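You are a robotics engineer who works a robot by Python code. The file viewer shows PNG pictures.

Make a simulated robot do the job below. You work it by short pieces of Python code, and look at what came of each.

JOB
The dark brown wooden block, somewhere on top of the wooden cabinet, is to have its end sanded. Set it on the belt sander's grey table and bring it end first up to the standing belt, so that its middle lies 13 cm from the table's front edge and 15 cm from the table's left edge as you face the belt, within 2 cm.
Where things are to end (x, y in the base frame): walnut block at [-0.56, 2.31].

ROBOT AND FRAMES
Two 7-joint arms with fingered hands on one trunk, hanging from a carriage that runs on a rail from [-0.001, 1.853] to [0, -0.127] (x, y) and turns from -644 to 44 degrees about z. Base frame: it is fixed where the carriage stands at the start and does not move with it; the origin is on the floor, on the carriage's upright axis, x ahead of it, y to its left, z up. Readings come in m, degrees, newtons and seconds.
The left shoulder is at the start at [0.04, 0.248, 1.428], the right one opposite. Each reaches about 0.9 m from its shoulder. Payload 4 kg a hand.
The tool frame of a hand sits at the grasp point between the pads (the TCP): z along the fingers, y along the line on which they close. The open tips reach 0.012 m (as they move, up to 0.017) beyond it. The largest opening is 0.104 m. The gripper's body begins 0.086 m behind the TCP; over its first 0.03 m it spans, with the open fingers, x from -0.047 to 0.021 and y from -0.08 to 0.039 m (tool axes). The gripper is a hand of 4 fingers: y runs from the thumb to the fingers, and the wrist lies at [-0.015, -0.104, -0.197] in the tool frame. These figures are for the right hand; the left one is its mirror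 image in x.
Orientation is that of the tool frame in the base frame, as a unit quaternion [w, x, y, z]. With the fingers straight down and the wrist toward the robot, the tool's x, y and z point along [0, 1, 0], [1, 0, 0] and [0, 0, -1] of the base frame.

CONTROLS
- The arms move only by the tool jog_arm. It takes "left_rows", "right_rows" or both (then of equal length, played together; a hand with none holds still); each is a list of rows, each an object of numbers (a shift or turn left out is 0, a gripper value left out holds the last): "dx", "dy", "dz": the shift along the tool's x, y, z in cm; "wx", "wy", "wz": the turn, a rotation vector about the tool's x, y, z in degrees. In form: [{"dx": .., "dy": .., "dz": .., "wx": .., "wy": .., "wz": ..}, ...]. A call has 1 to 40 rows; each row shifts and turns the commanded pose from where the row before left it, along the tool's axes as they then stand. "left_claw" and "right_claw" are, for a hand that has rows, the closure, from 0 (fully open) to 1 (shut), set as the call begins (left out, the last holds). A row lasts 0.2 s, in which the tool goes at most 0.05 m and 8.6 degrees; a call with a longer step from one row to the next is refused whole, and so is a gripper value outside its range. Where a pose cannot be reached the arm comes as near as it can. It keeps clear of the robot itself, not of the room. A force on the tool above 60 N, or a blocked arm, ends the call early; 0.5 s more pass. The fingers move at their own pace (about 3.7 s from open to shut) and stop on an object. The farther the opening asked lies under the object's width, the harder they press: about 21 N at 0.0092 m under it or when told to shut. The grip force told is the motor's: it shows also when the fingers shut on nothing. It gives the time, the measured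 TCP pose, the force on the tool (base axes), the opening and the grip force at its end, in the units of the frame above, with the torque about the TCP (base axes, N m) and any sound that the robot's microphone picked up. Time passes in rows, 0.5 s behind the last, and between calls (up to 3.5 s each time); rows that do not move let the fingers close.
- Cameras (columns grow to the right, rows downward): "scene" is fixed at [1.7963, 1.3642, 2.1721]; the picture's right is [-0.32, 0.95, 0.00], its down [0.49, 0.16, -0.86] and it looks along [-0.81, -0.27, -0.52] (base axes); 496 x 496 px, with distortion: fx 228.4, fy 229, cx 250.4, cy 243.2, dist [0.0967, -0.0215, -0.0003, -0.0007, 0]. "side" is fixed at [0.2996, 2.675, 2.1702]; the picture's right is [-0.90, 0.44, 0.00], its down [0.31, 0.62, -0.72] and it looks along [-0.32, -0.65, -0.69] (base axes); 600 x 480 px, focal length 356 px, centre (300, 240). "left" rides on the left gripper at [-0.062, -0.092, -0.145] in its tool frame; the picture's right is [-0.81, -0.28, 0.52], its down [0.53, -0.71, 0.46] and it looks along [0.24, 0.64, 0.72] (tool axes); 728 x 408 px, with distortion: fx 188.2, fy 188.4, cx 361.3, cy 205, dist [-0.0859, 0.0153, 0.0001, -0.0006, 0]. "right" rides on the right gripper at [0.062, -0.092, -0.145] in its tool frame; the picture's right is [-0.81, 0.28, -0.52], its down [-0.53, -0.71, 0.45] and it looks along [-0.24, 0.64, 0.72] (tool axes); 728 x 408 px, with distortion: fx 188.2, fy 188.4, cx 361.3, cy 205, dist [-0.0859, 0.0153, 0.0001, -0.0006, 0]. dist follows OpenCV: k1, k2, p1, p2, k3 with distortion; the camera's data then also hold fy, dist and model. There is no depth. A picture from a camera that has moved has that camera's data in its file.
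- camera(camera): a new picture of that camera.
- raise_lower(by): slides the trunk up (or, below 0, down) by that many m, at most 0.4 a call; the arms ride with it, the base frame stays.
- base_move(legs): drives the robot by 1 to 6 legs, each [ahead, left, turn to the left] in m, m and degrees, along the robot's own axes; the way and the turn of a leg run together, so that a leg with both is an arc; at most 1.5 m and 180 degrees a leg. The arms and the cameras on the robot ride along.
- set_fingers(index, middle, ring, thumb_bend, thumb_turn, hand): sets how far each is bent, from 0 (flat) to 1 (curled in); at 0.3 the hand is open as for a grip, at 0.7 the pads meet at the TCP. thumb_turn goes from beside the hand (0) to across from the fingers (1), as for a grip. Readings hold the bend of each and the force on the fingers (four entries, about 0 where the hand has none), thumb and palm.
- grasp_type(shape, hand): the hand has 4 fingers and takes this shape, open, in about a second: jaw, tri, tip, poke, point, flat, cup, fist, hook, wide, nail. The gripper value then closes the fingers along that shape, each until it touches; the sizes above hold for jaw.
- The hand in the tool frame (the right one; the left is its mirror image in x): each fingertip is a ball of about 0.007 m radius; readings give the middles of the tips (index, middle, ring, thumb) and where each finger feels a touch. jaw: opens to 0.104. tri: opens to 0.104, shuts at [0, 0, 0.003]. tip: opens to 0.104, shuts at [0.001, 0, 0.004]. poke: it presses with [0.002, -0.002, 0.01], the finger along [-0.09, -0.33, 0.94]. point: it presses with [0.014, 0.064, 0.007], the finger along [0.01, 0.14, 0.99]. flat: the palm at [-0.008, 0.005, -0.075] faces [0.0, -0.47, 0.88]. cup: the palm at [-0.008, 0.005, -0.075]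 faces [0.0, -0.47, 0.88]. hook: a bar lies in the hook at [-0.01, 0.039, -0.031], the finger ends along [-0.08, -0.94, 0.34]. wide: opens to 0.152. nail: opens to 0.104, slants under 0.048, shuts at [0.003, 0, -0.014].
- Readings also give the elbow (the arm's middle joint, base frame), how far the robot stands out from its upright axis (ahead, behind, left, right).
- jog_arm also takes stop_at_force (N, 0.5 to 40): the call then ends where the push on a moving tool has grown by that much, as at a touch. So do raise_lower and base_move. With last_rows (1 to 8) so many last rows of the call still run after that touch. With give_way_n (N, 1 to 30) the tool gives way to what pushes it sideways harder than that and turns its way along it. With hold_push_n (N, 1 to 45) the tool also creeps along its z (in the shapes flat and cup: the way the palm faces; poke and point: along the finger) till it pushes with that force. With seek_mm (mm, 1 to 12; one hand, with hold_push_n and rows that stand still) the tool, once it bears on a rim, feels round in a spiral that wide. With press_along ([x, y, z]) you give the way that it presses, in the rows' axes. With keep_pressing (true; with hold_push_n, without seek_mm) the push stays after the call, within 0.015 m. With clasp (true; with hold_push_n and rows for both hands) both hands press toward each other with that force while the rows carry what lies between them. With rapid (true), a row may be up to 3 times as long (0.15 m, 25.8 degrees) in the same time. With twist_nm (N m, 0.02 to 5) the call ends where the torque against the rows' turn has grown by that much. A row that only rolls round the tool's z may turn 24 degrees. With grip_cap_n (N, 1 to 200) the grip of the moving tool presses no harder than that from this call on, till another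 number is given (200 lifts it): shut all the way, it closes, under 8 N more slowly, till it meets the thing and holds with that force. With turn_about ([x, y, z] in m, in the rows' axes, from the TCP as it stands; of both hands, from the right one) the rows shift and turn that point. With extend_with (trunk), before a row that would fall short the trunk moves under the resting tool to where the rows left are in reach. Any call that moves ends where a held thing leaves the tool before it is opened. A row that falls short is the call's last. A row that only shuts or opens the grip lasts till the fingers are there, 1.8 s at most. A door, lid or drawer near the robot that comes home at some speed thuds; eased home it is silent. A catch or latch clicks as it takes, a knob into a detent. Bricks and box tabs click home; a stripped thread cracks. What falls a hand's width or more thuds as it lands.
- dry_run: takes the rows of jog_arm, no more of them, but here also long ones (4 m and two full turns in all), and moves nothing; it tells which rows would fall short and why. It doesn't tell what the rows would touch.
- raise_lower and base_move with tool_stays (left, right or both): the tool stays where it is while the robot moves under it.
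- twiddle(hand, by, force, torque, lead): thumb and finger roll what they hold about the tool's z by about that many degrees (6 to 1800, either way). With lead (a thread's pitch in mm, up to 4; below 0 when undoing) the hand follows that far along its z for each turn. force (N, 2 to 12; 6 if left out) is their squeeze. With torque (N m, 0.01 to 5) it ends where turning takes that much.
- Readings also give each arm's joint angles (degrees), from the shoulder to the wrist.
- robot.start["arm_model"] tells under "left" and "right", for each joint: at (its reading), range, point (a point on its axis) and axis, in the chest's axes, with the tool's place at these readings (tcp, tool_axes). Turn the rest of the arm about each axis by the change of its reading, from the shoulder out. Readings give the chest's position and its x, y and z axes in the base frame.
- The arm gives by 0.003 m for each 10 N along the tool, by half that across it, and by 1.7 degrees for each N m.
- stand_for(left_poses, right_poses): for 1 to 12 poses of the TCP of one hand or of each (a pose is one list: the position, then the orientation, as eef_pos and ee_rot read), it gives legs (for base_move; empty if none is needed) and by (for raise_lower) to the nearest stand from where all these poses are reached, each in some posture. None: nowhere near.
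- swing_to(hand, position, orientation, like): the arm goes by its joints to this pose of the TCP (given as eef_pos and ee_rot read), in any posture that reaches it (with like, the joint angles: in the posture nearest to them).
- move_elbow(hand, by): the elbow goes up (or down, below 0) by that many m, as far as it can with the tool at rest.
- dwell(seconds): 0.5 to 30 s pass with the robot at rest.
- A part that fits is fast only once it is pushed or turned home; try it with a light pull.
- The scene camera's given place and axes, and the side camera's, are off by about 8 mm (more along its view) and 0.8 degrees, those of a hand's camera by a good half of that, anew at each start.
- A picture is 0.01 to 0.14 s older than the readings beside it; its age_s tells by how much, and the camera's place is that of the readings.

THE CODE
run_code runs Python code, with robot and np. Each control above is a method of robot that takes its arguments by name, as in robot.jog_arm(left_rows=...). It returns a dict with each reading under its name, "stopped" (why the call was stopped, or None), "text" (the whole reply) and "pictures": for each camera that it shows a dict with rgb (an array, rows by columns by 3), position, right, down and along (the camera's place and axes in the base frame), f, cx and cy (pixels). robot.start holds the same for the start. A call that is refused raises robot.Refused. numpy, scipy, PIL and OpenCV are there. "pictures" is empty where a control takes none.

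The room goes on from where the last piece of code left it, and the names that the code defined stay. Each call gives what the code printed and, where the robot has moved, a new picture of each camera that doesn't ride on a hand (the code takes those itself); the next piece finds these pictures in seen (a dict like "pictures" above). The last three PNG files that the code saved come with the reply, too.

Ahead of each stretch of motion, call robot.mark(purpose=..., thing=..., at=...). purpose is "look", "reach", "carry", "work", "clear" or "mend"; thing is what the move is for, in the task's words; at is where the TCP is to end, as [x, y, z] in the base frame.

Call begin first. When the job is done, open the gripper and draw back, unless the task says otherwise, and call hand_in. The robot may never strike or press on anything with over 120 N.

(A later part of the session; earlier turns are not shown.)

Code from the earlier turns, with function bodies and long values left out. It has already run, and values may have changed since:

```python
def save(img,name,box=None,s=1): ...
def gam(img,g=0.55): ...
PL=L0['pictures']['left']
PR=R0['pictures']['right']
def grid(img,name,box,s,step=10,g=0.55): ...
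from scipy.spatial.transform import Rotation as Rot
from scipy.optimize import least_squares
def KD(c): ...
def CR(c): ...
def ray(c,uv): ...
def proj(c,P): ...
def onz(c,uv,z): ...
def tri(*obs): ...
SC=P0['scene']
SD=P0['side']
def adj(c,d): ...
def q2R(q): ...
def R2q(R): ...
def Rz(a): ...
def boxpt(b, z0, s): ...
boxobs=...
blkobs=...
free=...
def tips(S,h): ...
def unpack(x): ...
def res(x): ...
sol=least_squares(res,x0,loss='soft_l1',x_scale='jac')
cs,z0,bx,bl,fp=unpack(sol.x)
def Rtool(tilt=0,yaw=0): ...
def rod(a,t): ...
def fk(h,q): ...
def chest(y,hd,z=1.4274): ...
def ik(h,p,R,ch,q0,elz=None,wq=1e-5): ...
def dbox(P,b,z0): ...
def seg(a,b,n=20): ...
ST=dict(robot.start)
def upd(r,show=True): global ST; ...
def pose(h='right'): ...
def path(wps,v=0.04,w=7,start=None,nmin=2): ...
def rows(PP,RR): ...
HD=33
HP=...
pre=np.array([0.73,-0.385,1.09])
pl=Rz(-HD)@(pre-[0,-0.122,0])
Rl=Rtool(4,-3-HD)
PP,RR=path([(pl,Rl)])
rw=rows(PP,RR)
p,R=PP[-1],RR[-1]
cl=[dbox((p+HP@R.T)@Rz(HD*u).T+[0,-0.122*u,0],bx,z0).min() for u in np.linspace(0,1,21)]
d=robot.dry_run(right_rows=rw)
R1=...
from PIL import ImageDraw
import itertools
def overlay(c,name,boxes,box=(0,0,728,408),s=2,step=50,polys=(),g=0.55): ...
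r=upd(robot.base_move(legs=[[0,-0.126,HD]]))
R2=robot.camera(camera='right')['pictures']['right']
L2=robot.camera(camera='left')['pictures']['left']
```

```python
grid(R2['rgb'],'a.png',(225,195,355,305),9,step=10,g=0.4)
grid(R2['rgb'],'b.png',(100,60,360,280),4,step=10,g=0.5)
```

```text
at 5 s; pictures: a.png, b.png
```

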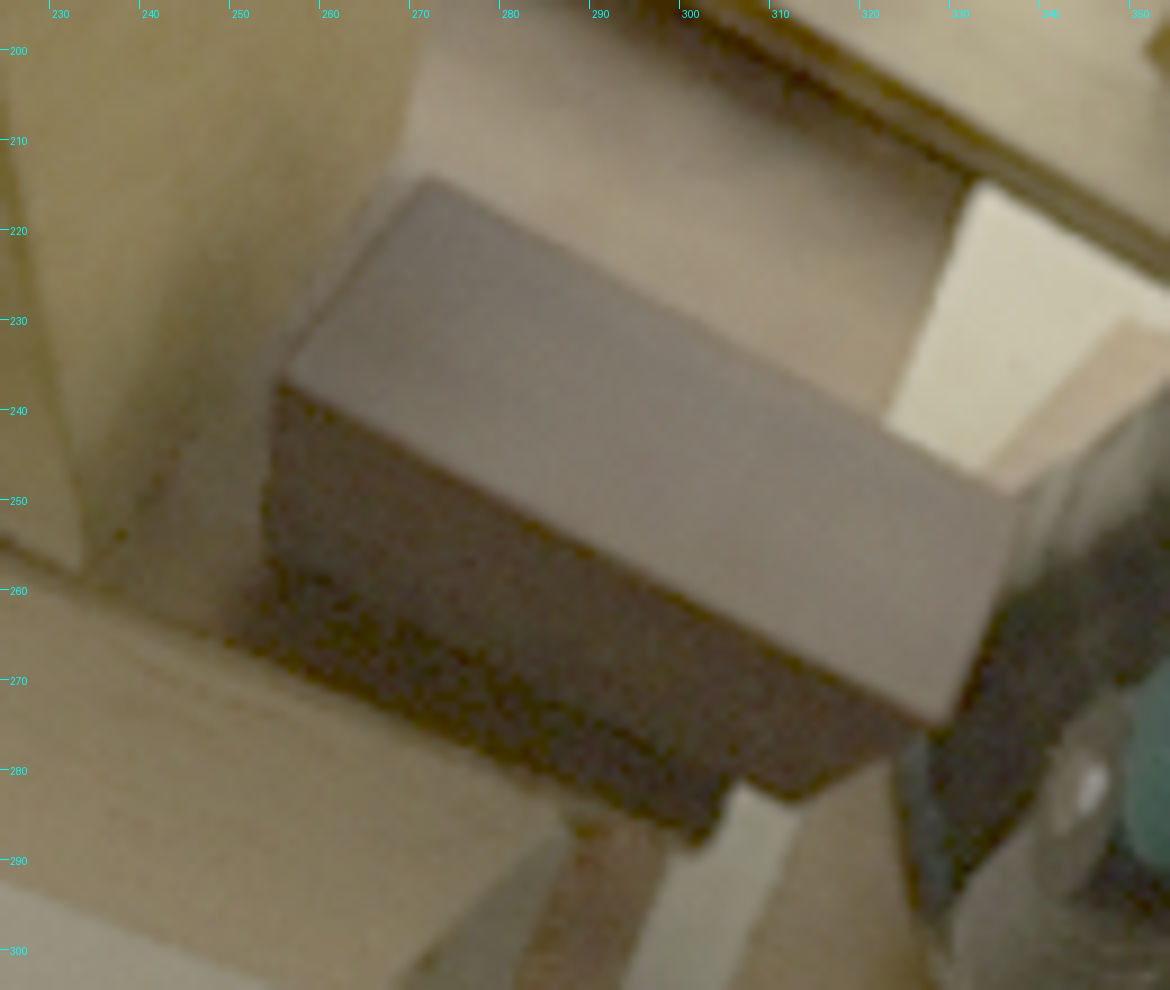

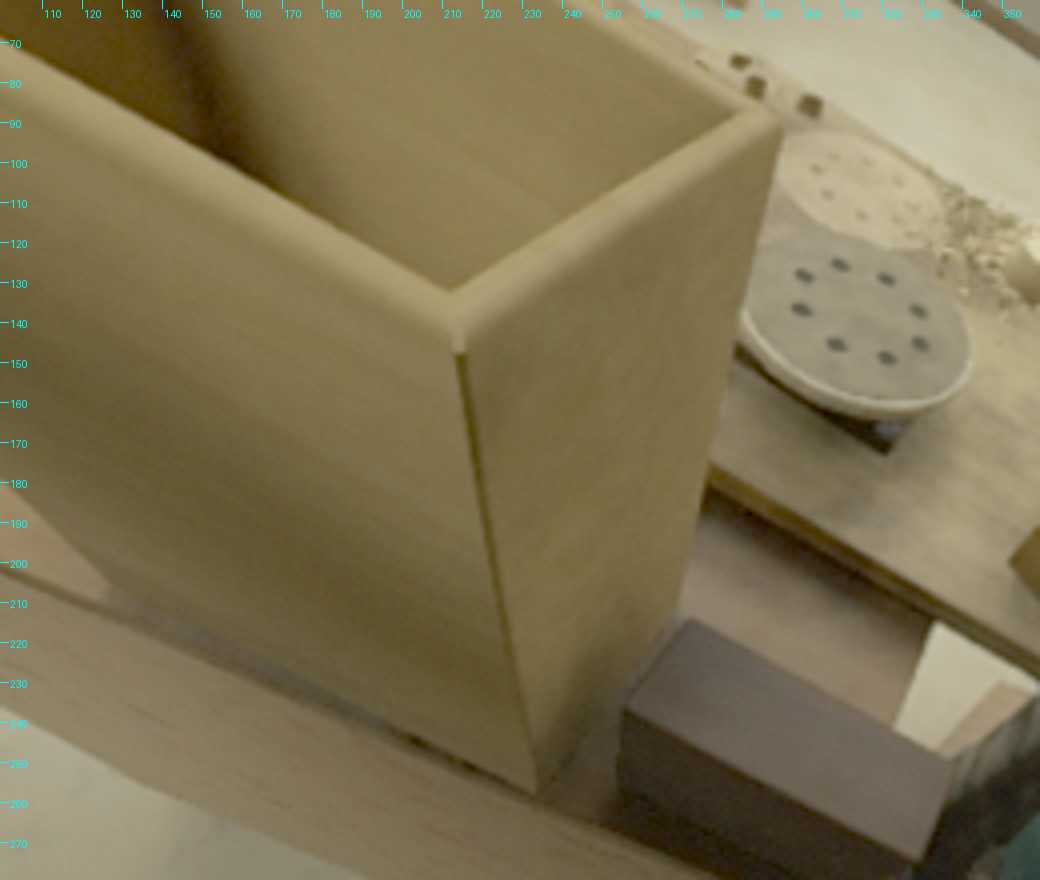

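```python
def adjl(c,d):
    M0=CR(c);c2=dict(c);M=M0@Rot.from_rotvec(d[3:6]).as_matrix()
    c2['position']=np.array(c['position'])+M0@d[:3];c2['right'],c2['down'],c2['along']=M.T
    return c2
def odo(c,d,piv):
    c2=dict(c);Q=Rz(d[1]);M=Q@CR(c)
    c2['position']=Q@(np.array(c['position'])-piv)+piv+[0,d[0],0];c2['right'],c2['down'],c2['along']=M.T
    return c2
boxobs[(1,-1,1)].update(R1=(409,95),R2=(214,143));boxobs[(1,1,1)].update(R1=(391,66.5),R2=(296,89))
boxobs[(-1,-1,1)].update(R1=(312.5,55));boxobs[(-1,1,1)].update(R1=(304,25.3));boxobs[(-1,-1,0)].update(R1=(282,172.5),R2=(128,205));boxobs[(1,-1,0)]={'R2':(233.5,258.5)}
blkobs[(1,1,1)].update(R2=(338,250));blkobs[(1,-1,1)].update(R2=(329,275.3));blkobs[(-1,-1,1)].update(R2=(255.3,236.5));blkobs[(-1,1,1)]={'R2':(272,213.5)}
blkobs[(1,-1,0)]={'R2':(312.7,284.2)};blkobs[(-1,-1,0)]={'R2':(253.7,255)}
free[3].update(R2=(314.3,136.5))
def unpack(x):
    cs={'PL':adjl(PL,x[:6]),'PR':adjl(PR,x[6:12]),'R1':adjl(R1,x[6:12]),'R2':odo(adjl(R2,x[6:12]),x[-2:],np.array([0,-.12,0])),'SC':adj(SC,x[12:18]),'SD':adj(SD,x[18:24])}
    return cs,x[24],x[25:31],x[31:37],x[37:-2].reshape(-1,3)
def res2(x): return np.r_[res(x),x[-2]/0.002,x[-1]/0.2]
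x1=np.r_[sol.x,0,0];x1[:12]=0
sol2=least_squares(res2,x1,loss='soft_l1',x_scale='jac')
cs,z0,bx,bl,fp=unpack(sol2.x)
print(sol2.x[:24].reshape(4,6)*[1,1,1,57.3,57.3,57.3],sol2.x[-2:]);print(z0,bx,bl);print(fp);print(np.round(sol2.fun,1))
cov=np.linalg.inv(sol2.jac.T@sol2.jac);print(np.sqrt(np.diag(cov))[24:37])
dL,dR=sol2.x[:6],sol2.x[6:12]
print(proj(adjl(R2,dR),tips(ST,'right')),proj(R2,tips(ST,'right')))
c=adjl(R2,dR)
top=np.array([onz(c,blkobs[s]['R2'],z0+bl[5]) for s in [(1,1,1),(1,-1,1),(-1,-1,1),(-1,1,1)]]);print(top,top.mean(0))
```

```text
[[-0.0016 -0.001   0.0002 -0.6222 -0.4915  0.0772]
 [-0.0013  0.005  -0.0022  0.049   0.2495 -0.0385]
 [-0.0001  0.0003  0.0014  0.339  -0.4292 -0.6713]
 [ 0.0001 -0.0004 -0.0005 -0.0593 -0.1376 -0.2089]] [-0.0007  0.0615]
0.901217010537122 [ 0.5254 -0.3505 -1.7876  0.1668  0.0978  0.2382] [ 0.685  -0.3708 -3.5091  0.1081  0.0392  0.0823]
[[ 0.3803 -0.2279  0.9284]
 [ 0.4049  0.1204  0.9286]
 [ 0.8469  0.0876  0.9288]
 [ 0.6142 -0.1536  0.9833]
 [-0.4298  2.1634  0.9819]
 [-0.4338  2.4314  0.9819]
 [-0.669   2.1622  0.9819]
 [-0.4629  2.0742  0.7271]
 [-0.4596  2.674   0.7272]
 [-0.5386  2.4925  0.9607]
 [-0.6649  2.4096  1.2731]]
[-0.5 -0.3  0.  -2.1 -1.6  0.3 -0.4  1.5 -0.7  0.2  0.8 -0.1 -0.   0.   0.2  0.6 -0.8 -1.2  0.  -0.1 -0.1 -0.1 -0.3 -0.4  0.3 -0.3 -0.5 -0.1  1.7 -1.4  0.1
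  1.4 -0.5  0.   0.4 -1.1 -1.7  0.7 -0.4  0.7  0.1  0.1 -0.4 -0.3 -1.2 -0.3 -0.4 -1.   0.3  0.5  0.4  1.1  1.2  1.6 -0.   0.7 -0.2  0.7 -0.6  0.   0.9  1.8
 -0.7 -0.4 -1.1  0.2 -0.5  0.   0.8 -1.2  0.2  0.1  1.7 -1.9  0.3  0.6 -0.6 -0.2 -0.2 -1.2  1.5  0.1  0.1  0.2 -0.1 -0.3  0.6  0.2 -0.3 -1.2  0.   0.2 -0.3
 -0.4 -0.1 -0.6 -0.3  0.2 -0.1 -0.9 -0.5  0.   0.5  0.4  0.2  0.4 -0.2 -0.1  0.2 -0.4 -0.8 -0.2 -0.2  1.6 -0.5  0.6  0.3  0.1  0.1 -0.8  1.8  0.6 -0.3 -1.3
 -1.   0.7 -0.4  0.5 -0.2  0.1  0.6  0.4  0.4  0.1  0.8 -1.   0.2 -0.2 -0.1  0.1 -0.  -0.5  0.   0.1 -0.2 -0.  -0.   0.1 -0.1 -0.2 -0.1 -0.4  0.8  0.1  0.2
 -0.1 -0.1  1.7  0.  -0.1  0.1  0.1 -0.   0.2 -0.2 -0.6 -0.4 -1.   0.   0.   0.6  0.9 -0.2 -0.1 -0.  -0.  -0.1 -0.3  0.3]
[0.0028 0.001  0.0012 0.2722 0.001  0.0009 0.0014 0.0012 0.0015 0.4312 0.001  0.0008 0.0013]
[[370.7551 193.4614]
 [383.0203 201.2647]
 [394.7805 208.1628]
 [341.3284 297.9947]] [[370.505  197.4872]
 [382.9342 205.2572]
 [394.8355 212.1766]
 [340.23   305.3181]]
[[ 0.7385 -0.3552  0.9836]
 [ 0.738  -0.3946  0.9836]
 [ 0.6298 -0.3869  0.9836]
 [ 0.6314 -0.3478  0.9836]] [ 0.6844 -0.3711  0.9836]
at 5 s; pictures: none, as the robot has not moved
```

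```python
G=np.array([0.687,-0.371,0.957]);RG=Rtool(5,-3.6)
PP,RR=path([([0.696,-0.372,1.01],RG),(G,RG)],v=0.024);rw=rows(PP,RR)
d=robot.dry_run(right_rows=rw);print(len(rw),d['text'])
q=np.array(ST['right_joint angles']);ch=(np.array(ST['chest position']),np.array(ST['chest axes']).T)
ok=True
for p,R in zip(PP,RR):
    q,e,pts=ik('right',p,R,ch,q);a,b=dbox(p+HP@R.T,bx,z0).min(),dbox(seg(pts[3],pts[5]),bx,z0).min(); print(np.round(q),round(e,4),a.round(3),b.round(3));ok&=(a>0.035 and b>0.065)
if ok and 'every row is in reach' in d:
    robot.mark(purpose='reach',thing='dark brown wooden block',at=list(G))
    r=upd(robot.jog_arm(right_rows=rw,right_claw=0.28))
    R3=robot.camera(camera='right')['pictures']['right']
    overlay(adjl(R3,dR),'a.png',[(bl,z0)])
    grid(R3['rgb'],'b.png',(240,150,440,340),5,step=10,g=0.45)
```

```text
8 every row is in reach
right fingertips at the last pose, as now bent (base frame): [[0.684, -0.313, 0.954], [0.701, -0.313, 0.952], [0.718, -0.314, 0.954], [0.683, -0.43, 0.955]]
[ 23.  59.  -0.  55.  89. -91. -80.] 0.0 0.099 0.17
[ 21.  59.   1.  56.  90. -91. -80.] 0.0 0.095 0.165
[ 18.  58.   2.  58.  90. -89. -80.] 0.0 0.088 0.155
[ 15.  57.   3.  59.  90. -87. -80.] 0.0 0.078 0.14
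[ 13.  56.   3.  59.  90. -85. -81.] 0.0 0.07 0.125
[ 12.  55.   3.  58.  90. -84. -83.] 0.0 0.065 0.11
[ 12.  53.   2.  56.  89. -82. -85.] 0.0 0.06 0.096
[ 12.  52.   1.  54.  89. -81. -87.] 0.0 0.058 0.088
[ 13.  51.   1.  53.  88. -81. -88.] 0.0 0.057 0.084
stopped None
t 6.6
right_eef_pos [0.6868, -0.3708, 0.957]
right_ee_rot [-0.044, 0.032, 0.999, 0.002]
right_force [-0.2, -0.3, -0.1]
right_ft_torque [-0.01, 0.04, -0.02]
right_finger_gap 0.077
right_finger_force 0.0
right_finger forces [0.1, 0.0, 0.1, 0.0, 0.0, 0.0]
right_joint angles [12.7, 50.9, 1.4, 52.8, 87.7, -81.2, -87.5]
right_elbow [0.3677, -0.4747, 1.2347]
left_eef_pos [0.4468, 0.1343, 1.1007]
robot x, y, heading [0.0024, -0.1219, 33.1]
chest position [0.001, -0.1186, 1.4282]
stands out [0.588, 0.094, 0.345, 0.754]
* right joints allow a turn about the tool's z of [230.0, -30.0]
at 7 s; pictures: scene, side, a.png, b.png
```

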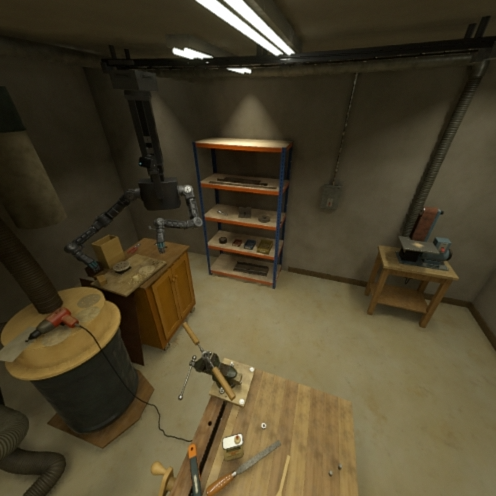

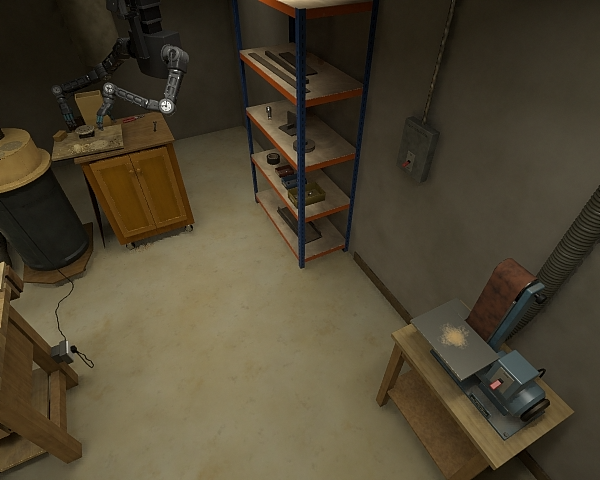

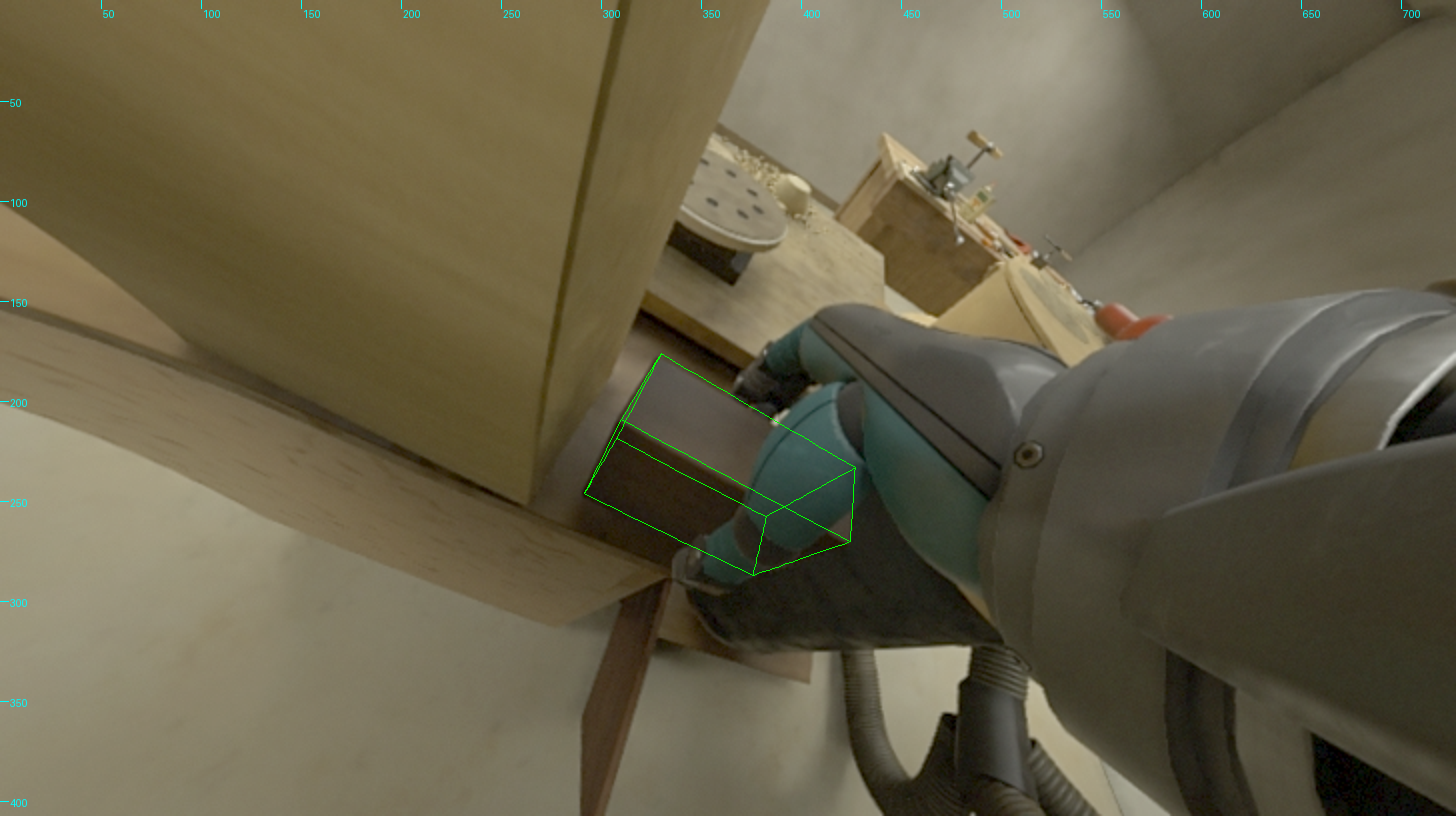

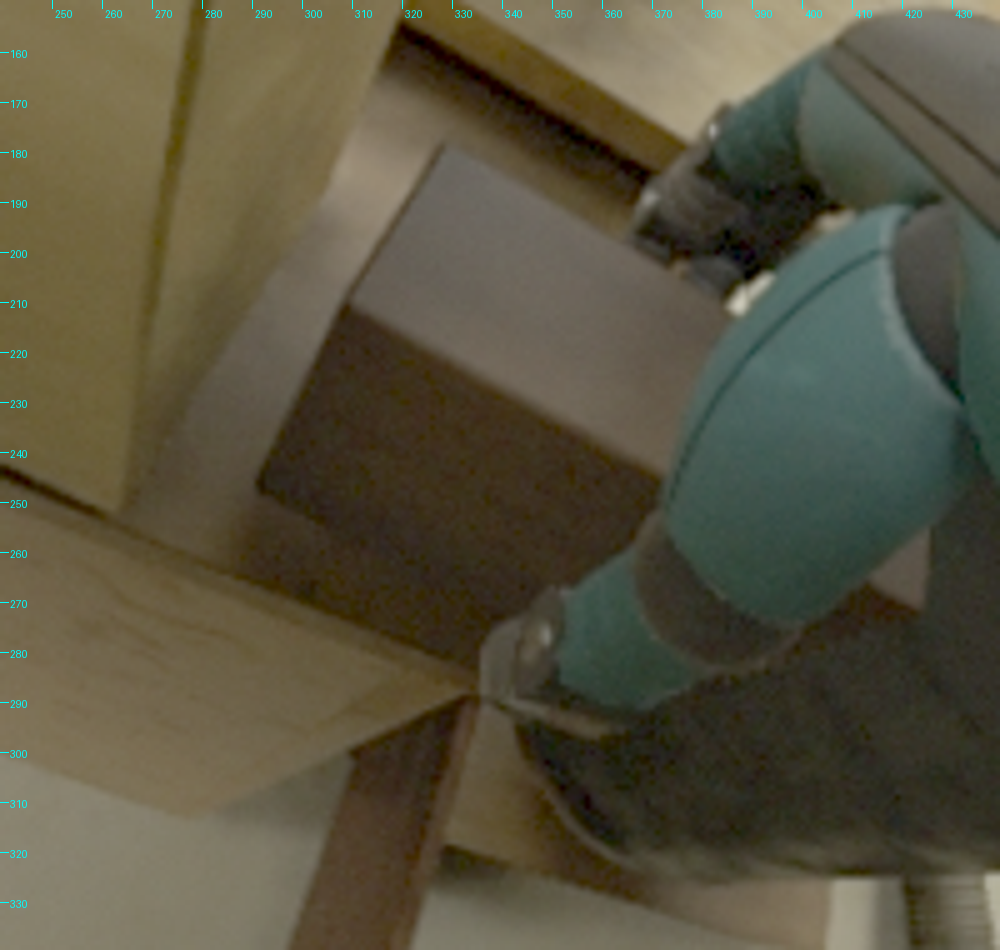

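```python
robot.mark(purpose='reach',thing='dark brown wooden block',at=list(G))
r=upd(robot.jog_arm(right_rows=[{}]*2,right_claw=1.0))
print(r['right_fingertips'],r['right_bend'])
R4=robot.camera(camera='right')['pictures']['right'];S4=dict(ST)
overlay(adjl(R4,dR),'a.png',[(bl,z0)],box=(240,150,440,340),s=5,step=10,g=0.45)
```

```text
stopped None
t 9.8
right_eef_pos [0.686, -0.3719, 0.956]
right_ee_rot [-0.043, 0.032, 0.999, 0.001]
right_force [-0.3, -0.3, 0.0]
right_ft_torque [-0.01, -0.01, -0.03]
right_finger_gap 0.0311
right_finger_force 21.2
right_finger forces [11.5, 6.1, 2.6, 0.1, 20.2, 0.0]
right_joint angles [12.6, 50.8, 1.4, 52.8, 87.7, -81.1, -87.6]
right_elbow [0.3677, -0.4747, 1.2347]
left_eef_pos [0.4466, 0.1342, 1.1007]
robot x, y, heading [0.0024, -0.1219, 33.1]
chest position [0.0009, -0.1186, 1.4282]
stands out [0.588, 0.094, 0.345, 0.754]
* left_mean force [-0.07, 0.02, 0.01]
* right_mean force [0.09, 0.22, -0.02]
* right_touch [[0.0064, 0.0185, 0.0043], [-0.0113, 0.0172, 0.0033], [-0.0284, 0.0148, -0.0005], [0.001, -0.0233, 0.0031]]
* right joints allow a turn about the tool's z of [230.0, -30.0]
[[0.006, 0.0212, 0.0042], [-0.0109, 0.0202, 0.0038], [-0.0283, 0.0206, 0.0004], [0.001, -0.0281, 0.0028]] [0.59, 0.59, 0.6, 0.55, 1.0]
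at 10 s; pictures: scene, side, a.png
```

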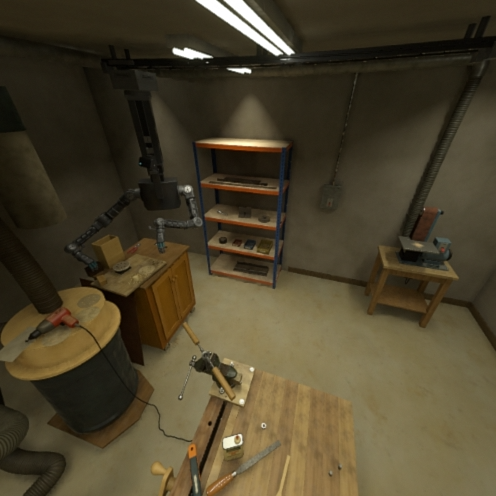

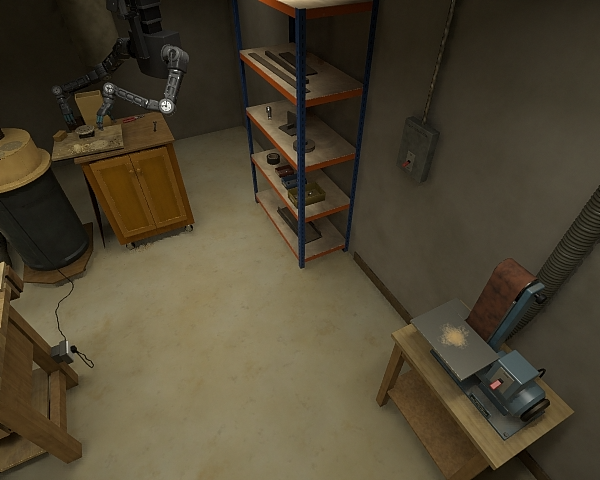

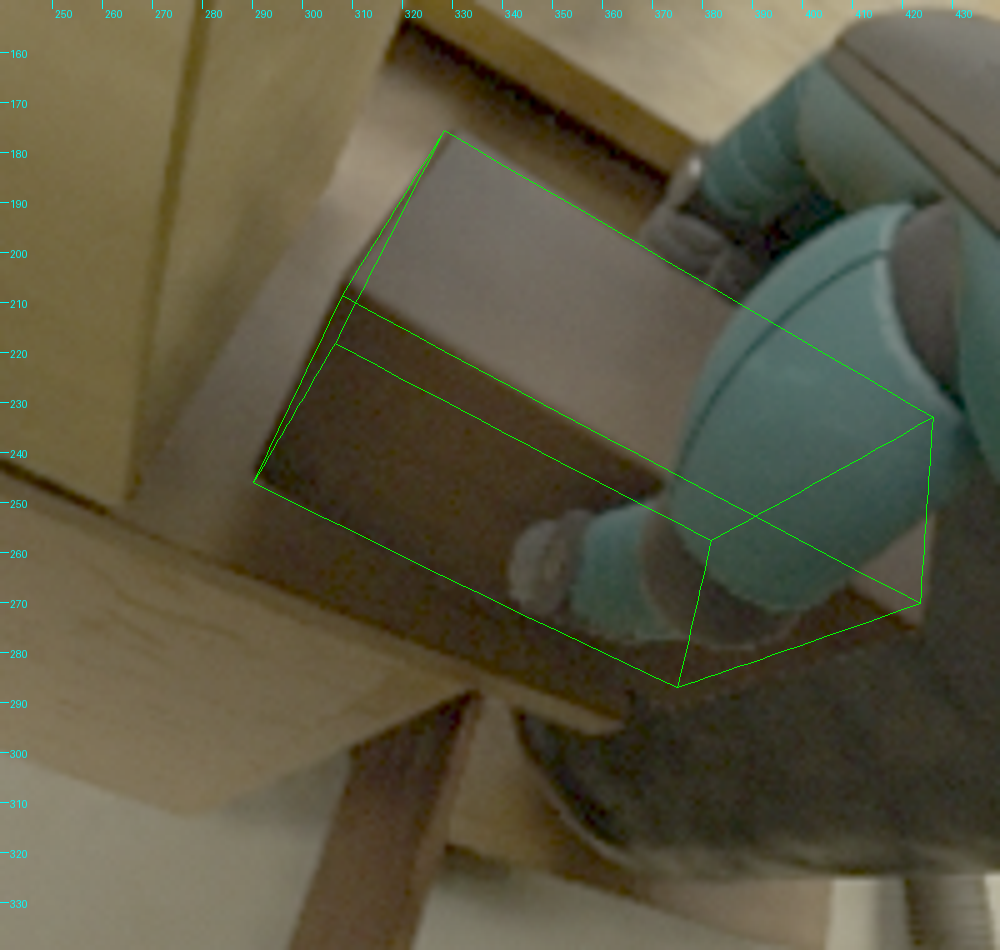

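```python
grid(L2['rgb'],'a.png',(225,20,385,180),6,step=10)
grid(SC['rgb'],'b.png',(160,310,370,440),5,step=10,g=0.7)
grid(R2['rgb'],'c.png',(400,65,545,190),7,step=10)
```

```text
at 10 s; pictures: a.png, b.png, c.png
```

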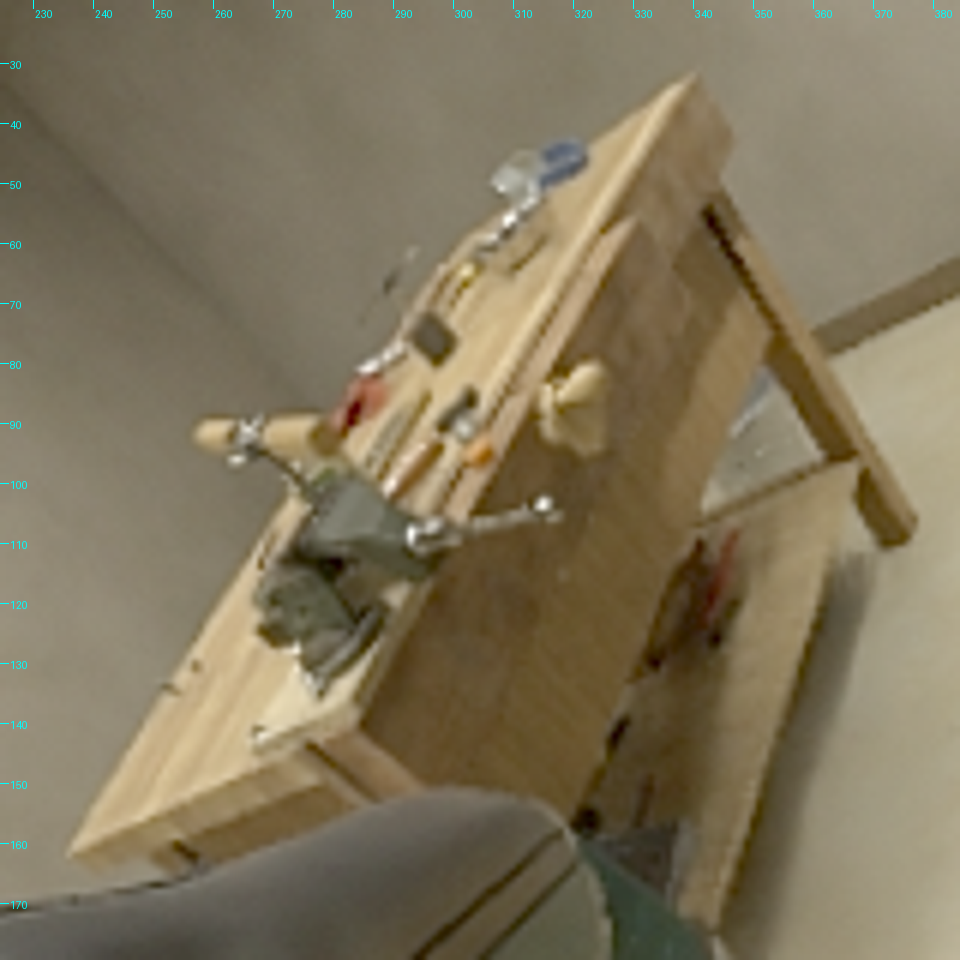

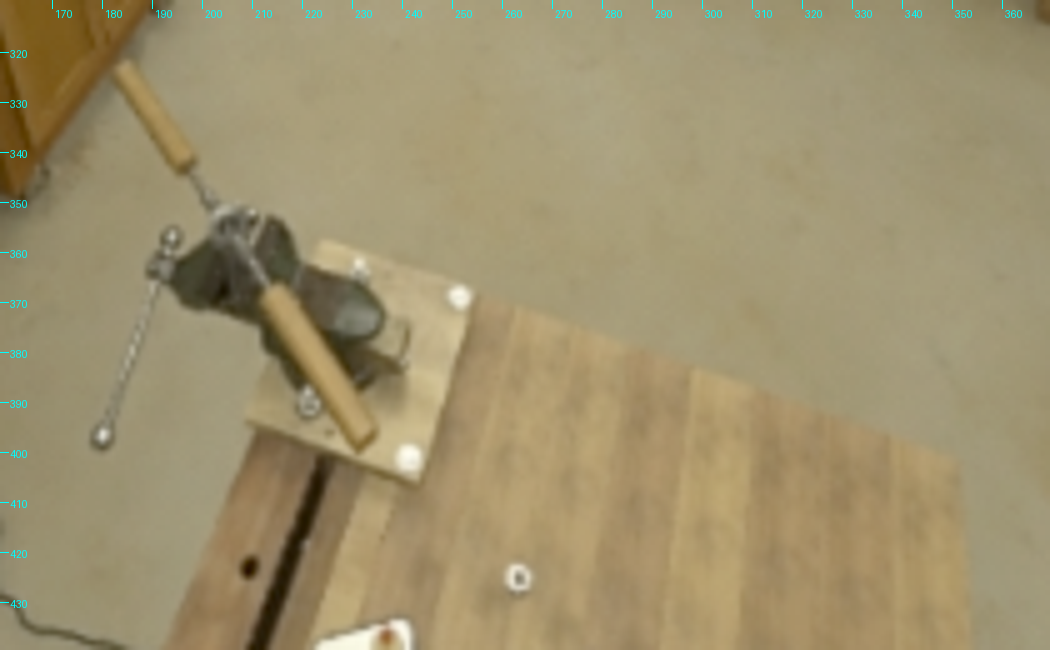

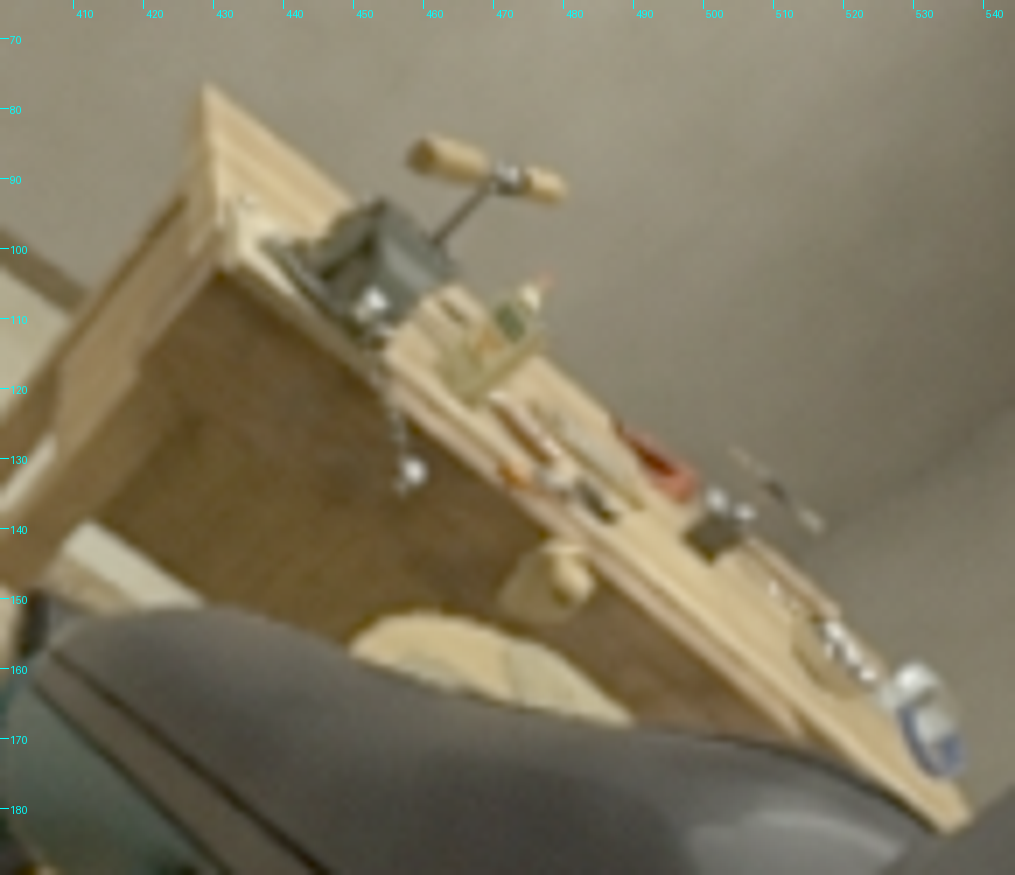

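```python
L2c=adjl(L2,dL)
tw=tri((cs['SC'],(184,322)),(L2c,(279,92.5)),(cs['R2'],(459.5,86.5)));print(tw)
print(tri((cs['SC'],(223.5,357)),(L2c,(283,136))),tri((cs['SC'],(351,401)),(L2c,(236,161.5))))
p4,Rr4=pose()
# block in the tool frame
c4=adjl(R4,dR)
o4={(-1,1,1):(330,175.5),(-1,-1,1):(310,206),(1,-1,1):(423.5,274),(-1,-1,0):(291.5,244)}
s=least_squares(lambda x:np.concatenate([proj(c4,boxpt(np.r_[x,bl[3:]],z0,k))[0]-v for k,v in o4.items()]),bl[:3]);print(s.x,s.fun)
bl4=np.r_[s.x,bl[3:]]
V=list(itertools.product((-1,1),(-1,1),(0,1)))
BT=np.array([Rr4.T@(boxpt(bl4,z0,k)-p4) for k in V])
BE=np.vstack([seg(BT[i],BT[j],6) for i in range(8) for j in range(i)])
cp=np.array(ST['chest position'])*[1,1,0];hd=33.1
carry=cp+Rz(hd)@[0.40,-0.43,1.24]
Rc=Rtool(5,hd-30-90)
wps=[(p4+[0.004,0,0.03],Rr4),([0.705,-0.372,1.10],Rr4),([0.70,-0.368,1.19],Rtool(5,-12)),([0.665,-0.34,1.235],Rtool(5,-35)),(carry,Rc)]
PP,RR=path(wps,v=0.035,w=7);rw=rows(PP,RR)
d=robot.dry_run(right_rows=rw);print(len(rw),d['text'],carry)
q=np.array(ST['right_joint angles']);ch=(np.array(ST['chest position']),np.array(ST['chest axes']).T)
for p,R in zip(PP,RR):
    q,e,pts=ik('right',p,R,ch,q); print(np.round(q),round(e,4),dbox(p+HP@R.T,bx,z0).min().round(3),dbox(p+BE@R.T,bx,z0).min().round(3),dbox(seg(pts[3],pts[5]),bx,z0).min().round(3),pts[3])
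pL,RL=pose('left')
body=np.vstack([p+HP@R.T,p+BE@R.T,seg(pts[3],pts[5]),pL+(HP*[-1,1,1])@RL.T,[ST['left_elbow']]])
bodyl=(body-cp)@Rz(hd)
obst={'shelf':([-0.76,0.48,0,0.48,0.98,1.9],0),'box':(bx,z0),'belt':([-0.68,2.33,0,0.12,0.18,0.4],0.95),'tap':([tw[0][0]+.15,tw[0][1]+.1,0,0.3,0.3,1.25],0)}
def sweep(bodyl,legs,y,h):
    for dy,th in legs:
        m={k:9 for k in obst}
        for u in np.linspace(0,1,60):
            W=bodyl@Rz(h+th*u).T+[0,y+dy*u,0]
            for k,(b,z) in obst.items(): m[k]=min(m[k],round(float(dbox(W,b,z).min()),3))
        y+=dy;h+=th;print(y,h,m)
sweep(bodyl,[(1.40,-65),(0.57,-153)],cp[1],hd)
```

```text
(array([1.0558, 0.7276, 1.0899]), [array([-0.4, -0. ]), array([-0.5,  0.8]), array([0.3, 0.2])])
(array([1.0726, 0.9699, 0.8994]), [array([-0.3,  0.2]), array([-0.3,  0.2])]) (array([1.0696, 1.657 , 0.8836]), [array([-0.5,  0.8]), array([-0.6,  0.2])])
[ 0.6858 -0.3713 -6.353 ] [ 1.2837 -0.2252 -0.7006  0.4408 -0.3393 -0.4131 -0.2317  0.2338]
20 every row is in reach
right fingertips at the last pose, as now bent (base frame): [[0.593, -0.253, 1.237], [0.593, -0.27, 1.236], [0.594, -0.287, 1.238], [0.543, -0.261, 1.238]] [ 0.5708 -0.2604  1.24  ]
[ 12.  51.   2.  53.  88. -81. -88.] 0.0 0.056 0.022 0.084 [ 0.3684 -0.4771  1.2354]
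[ 12.  52.   2.  55.  88. -82. -86.] 0.0 0.058 0.024 0.089 [ 0.368  -0.4809  1.2386]
[ 11.  53.   3.  58.  89. -83. -84.] 0.0 0.061 0.027 0.101 [ 0.368  -0.4877  1.2451]
[ 11.  56.   4.  61.  90. -85. -81.] 0.0 0.066 0.032 0.122 [ 0.3706 -0.4951  1.2557]
[ 12.  58.   5.  63.  91. -88. -78.] 0.0 0.072 0.038 0.144 [ 0.3748 -0.5003  1.2668]
[ 13.  60.   6.  65.  92. -90. -75.] 0.0 0.075 0.041 0.167 [ 0.3782 -0.5055  1.278 ]
[ 11.  62.   9.  69.  93. -91. -69.] 0.0 0.074 0.04 0.191 [ 0.3761 -0.5149  1.2883]
[  9.  64.  13.  73.  94. -92. -63.] 0.0 0.07 0.038 0.207 [ 0.3733 -0.5239  1.2983]
[  7.  65.  17.  77.  94. -92. -57.] 0.0 0.074 0.034 0.218 [ 0.3699 -0.5302  1.3039]
[  2.  64.  24.  83.  91. -91. -48.] 0.0 0.075 0.031 0.22 [ 0.3591 -0.536   1.2977]
[ -2.  62.  30.  91.  88. -90. -38.] 0.0 0.08 0.035 0.217 [ 0.3474 -0.539   1.2871]
[ -5.  59.  35.  98.  83. -89. -28.] 0.0 0.086 0.04 0.213 [ 0.3357 -0.54    1.275 ]
[ -8.  56.  38. 104.  79. -89. -19.] 0.0 0.088 0.042 0.207 [ 0.3241 -0.5396  1.2628]
[-10.  54.  39. 110.  74. -88. -10.] 0.0 0.085 0.043 0.203 [ 0.3134 -0.5395  1.2533]
[-12.  52.  40. 116.  69. -88.  -1.] 0.0 0.084 0.044 0.199 [ 0.3044 -0.5383  1.2447]
[-13.  51.  40. 121.  63. -89.   8.] 0.0 0.084 0.045 0.196 [ 0.2973 -0.5369  1.238 ]
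[-14.  50.  39. 126.  58. -90.  17.] 0.0 0.085 0.045 0.193 [ 0.2926 -0.5354  1.2332]
[-14.  49.  38. 131.  53. -93.  27.] 0.0 0.085 0.045 0.192 [ 0.2907 -0.534   1.2303]
[-13.  49.  35. 135.  47. -96.  37.] 0.0 0.085 0.046 0.191 [ 0.2924 -0.5325  1.2297]
[-13.  50.  32. 137.  44. -98.  43.] 0.0 0.086 0.046 0.19 [ 0.2959 -0.5314  1.2306]
[ -12.   50.   31.  138.   43. -100.   47.] 0.0 0.086 0.046 0.19 [ 0.2984 -0.5308  1.2315]
1.2813999999999999 -31.9 {'shelf': 0.272, 'box': 0.046, 'belt': 1.303, 'tap': 0.471}
1.8514 -184.9 {'shelf': 0.06, 'box': 0.981, 'belt': 0.098, 'tap': 0.551}
at 10 s; pictures: scene, side
```

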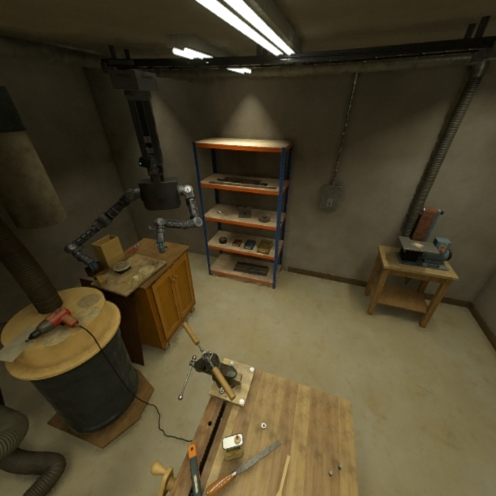

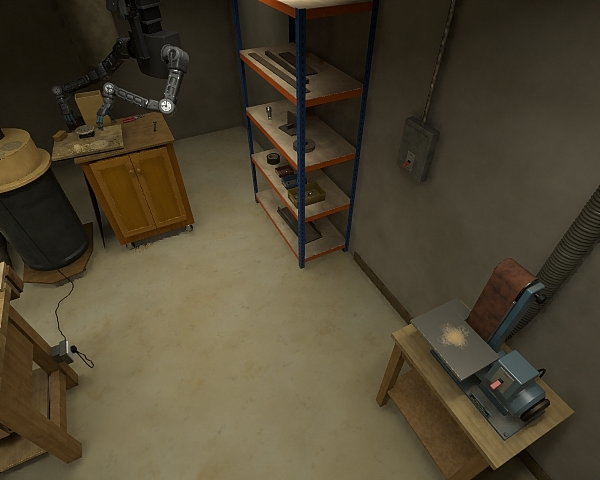

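```python
sweep(bodyl,[(1.465,-40),(0.505,-178)],cp[1],hd)
# preview of the arm path at the sander
H2=-185;c2=np.array([0,1.851,0])
ps=c2+Rz(H2-hd)@(carry-cp);Rs=Rz(H2-hd)@Rc
P2,R2_=path([([-0.47,2.31,1.10],Rtool(5,8)),([-0.535,2.31,1.04],Rtool(5,3)),([-0.565,2.31,1.037],Rtool(5,3))],start=(ps,Rs))
qq=q.copy()
for a,b in list(zip(P2,R2_))[::2]:
    qq,e,pt=ik('right',a,b,chest(1.851,H2),qq);print(a,np.round(qq),round(e,4),pt[3])
robot.mark(purpose='carry',thing='dark brown wooden block',at=[-0.56,2.31,1.037])
r=upd(robot.jog_arm(right_rows=rw))
R5=robot.camera(camera='right')['pictures']['right'];S5=dict(ST)
def overlay_held(c,name,BT,box=(240,150,440,340),s=5):
    p,R=pose();W=p+BT@R.T
    E=[[W[i],W[j]] for i in range(8) for j in range(i) if sum(x!=y for x,y in zip(V[i],V[j]))==1]
    overlay(adjl(c,dR),name,[],box=box,s=s,step=10,polys=E,g=0.45)
overlay_held(R5,'a.png',BT)
grid(R5['rgb'],'b.png',(0,0,728,408),2,step=50)
```

```text
1.3464 -6.899999999999999 {'shelf': 0.483, 'box': 0.046, 'belt': 1.115, 'tap': 0.468}
1.8514 -184.9 {'shelf': 0.115, 'box': 1.078, 'belt': 0.089, 'tap': 0.537}
[-0.361   2.3142  1.24  ] [ -12.   50.   31.  138.   43. -100.   47.] 0.0 [0.0197 2.3589 1.2307]
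[-0.369   2.3132  1.2236] [ -11.   51.   25.  138.   37. -101.   54.] 0.0 [0.0142 2.3594 1.2303]
[-0.3948  2.3115  1.1862] [  -3.   49.   10.  133.   24. -105.   68.] 0.0 [-0.0151  2.3522  1.2188]
[-0.4302  2.3104  1.144 ] [   7.   44.   -4.  123.   11. -109.   78.] 0.0 [-0.0572  2.328   1.196 ]
[-0.4714  2.31    1.0985] [  16.   36.  -13.  109.    1. -110.   87.] 0.0 [-0.1024  2.2943  1.1782]
[-0.5276  2.31    1.0422] [  23.   29.  -18.   91.   -4. -103.   91.] 0.0 [-0.1463  2.2623  1.1743]
[-0.565  2.31   1.037] [ 30.  26. -21.  81.  -5. -99.  91.] 0.0 [-0.18    2.2473  1.1847]
stopped None
t 15.0
right_eef_pos [0.5707, -0.2603, 1.2408]
right_ee_rot [-0.034, 0.685, 0.727, 0.029]
right_force [-0.6, 1.1, -1.7]
right_ft_torque [0.05, -0.03, 0.01]
right_finger_gap 0.0308
right_finger_force 21.0
right_finger forces [10.9, 6.2, 3.4, 0.0, 20.6, 0.0]
right_joint angles [-16.2, 54.8, 32.7, 138.0, 46.0, -96.3, 49.8]
right_elbow [0.297, -0.5479, 1.256]
left_eef_pos [0.4466, 0.1342, 1.1006]
robot x, y, heading [0.0024, -0.1219, 33.1]
chest position [0.0008, -0.1186, 1.4283]
stands out [0.588, 0.094, 0.345, 0.603]
* right_touch [[0.0053, 0.0175, 0.0038], [-0.0113, 0.0166, 0.0047], [-0.0272, 0.0157, 0.0002], [0.0, -0.0224, 0.0024]]
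* right joints allow a turn about the tool's z of [50.0, -170.0]
at 15 s; pictures: scene, side, a.png, b.png
```

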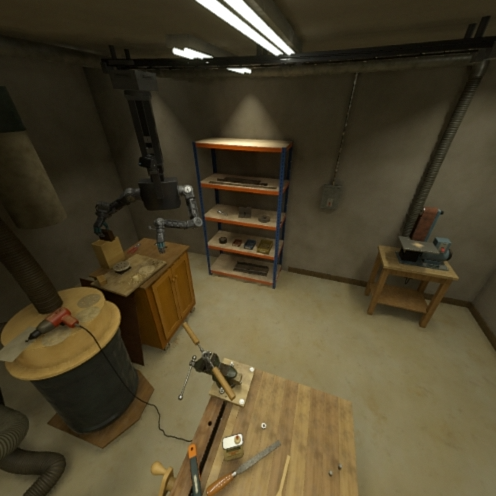

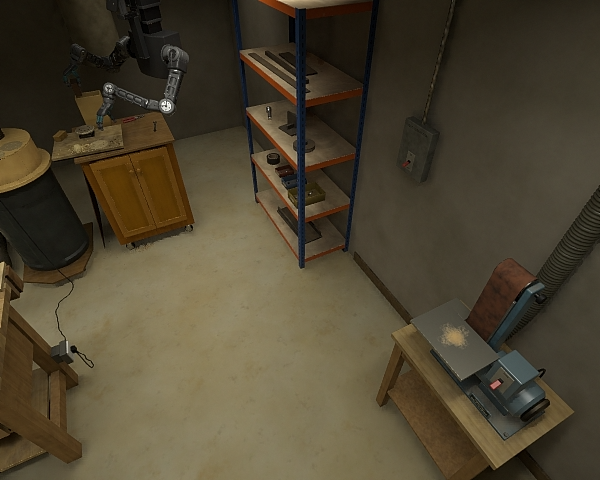

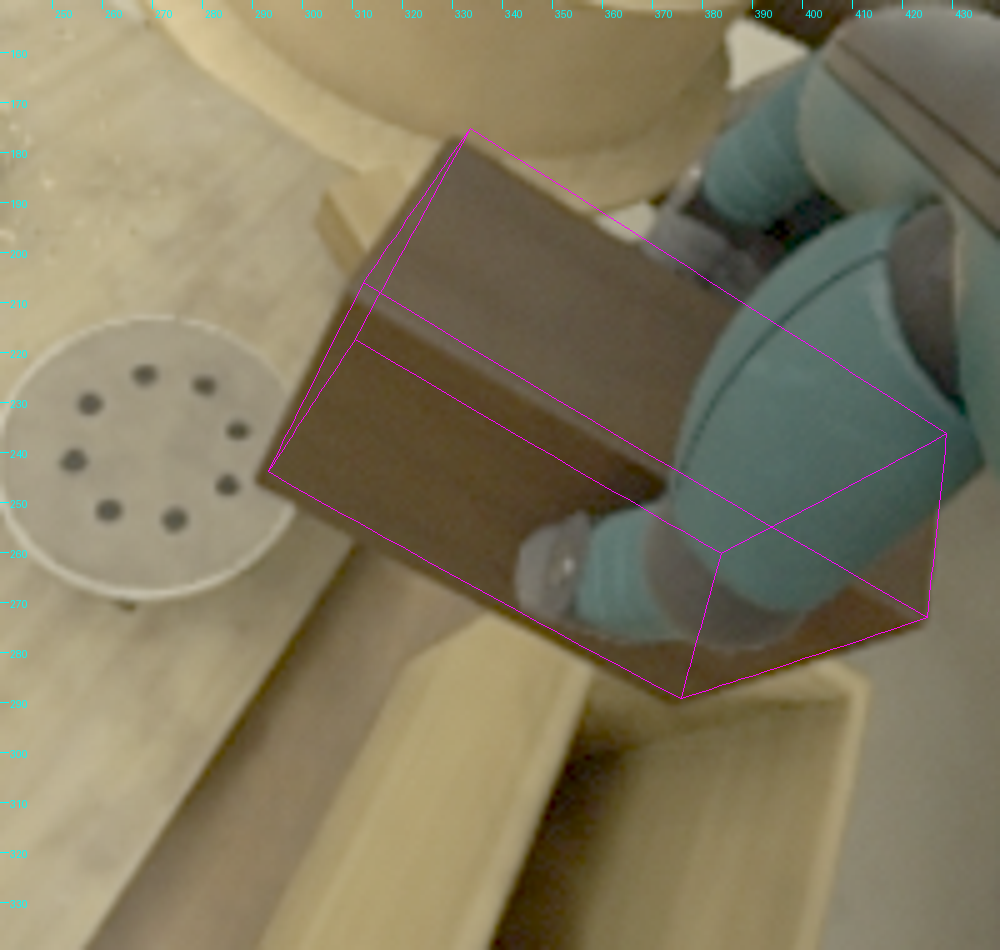

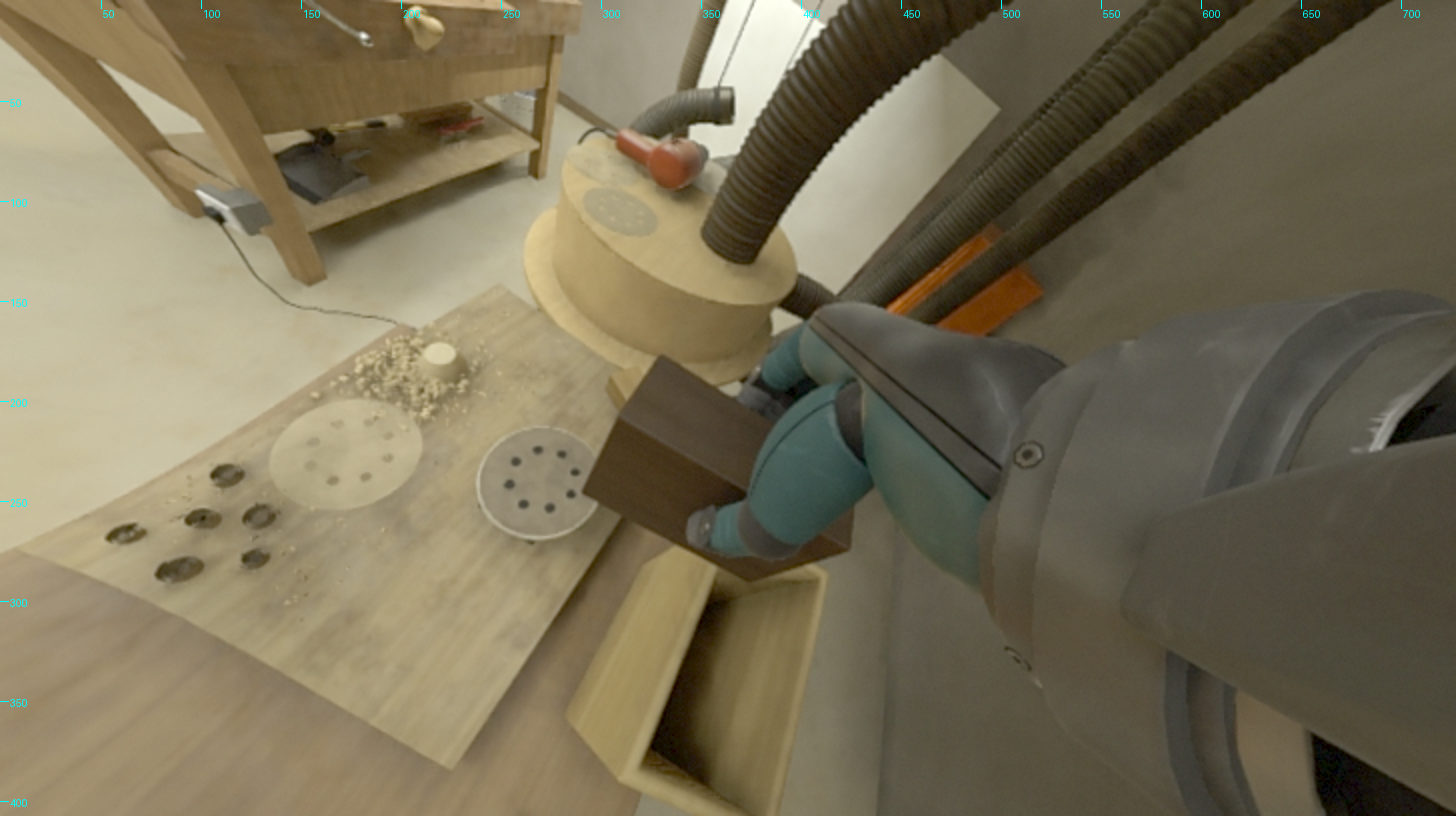

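```python
def leg(dy,th,h,arc=True):
    if arc: v=Rz(-(h+th/2))@[0,dy/np.sinc(th/360),0]
    else: v=Rz(-h)@[0,dy,0]
    return [float(v[0]),float(v[1]),float(th)]
robot.mark(purpose='carry',thing='dark brown wooden block',at=[-0.56,2.31,1.037])
y0_=ST['chest position'][1]
l1=leg(1.465,-40,33.1);print(l1,np.hypot(*l1[:2]))
r=upd(robot.base_move(legs=[l1]))
dy=ST['chest position'][1]-y0_;print('dy',dy,'arc 1.465, chord',(Rz(33.1)@[l1[0],l1[1],0])[1])
```

```text
[0.33888436463585936, 1.4562687970988826, -40.0] 1.4951793945873106
stopped None
t 22.6
right_eef_pos [0.3389, 0.8734, 1.2411]
right_ee_rot [-0.021, 0.896, 0.442, 0.038]
right_force [-0.9, 0.0, -2.7]
right_ft_torque [0.03, 0.03, 0.02]
right_finger_gap 0.0305
right_finger_force 20.7
right_finger forces [10.4, 6.4, 3.8, 0.1, 20.9, 0.1]
right_joint angles [-16.3, 54.7, 32.8, 138.0, 46.0, -96.3, 49.7]
right_elbow [-0.057, 0.8311, 1.253]
left_eef_pos [0.5027, 1.252, 1.1004]
robot x, y, heading [0.0014, 1.3556, -7.9]
chest position [0.0002, 1.3546, 1.4281]
stands out [0.588, 0.094, 0.345, 0.603]
* right_touch [[0.0063, 0.0166, 0.0039], [-0.0113, 0.0171, 0.0041], [-0.027, 0.0155, -0.0002], [0.0005, -0.0232, 0.003]]
* cut short leg 1
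dy 1.4732 arc 1.465, chord 1.4050090438448377
at 23 s; pictures: scene, side
```

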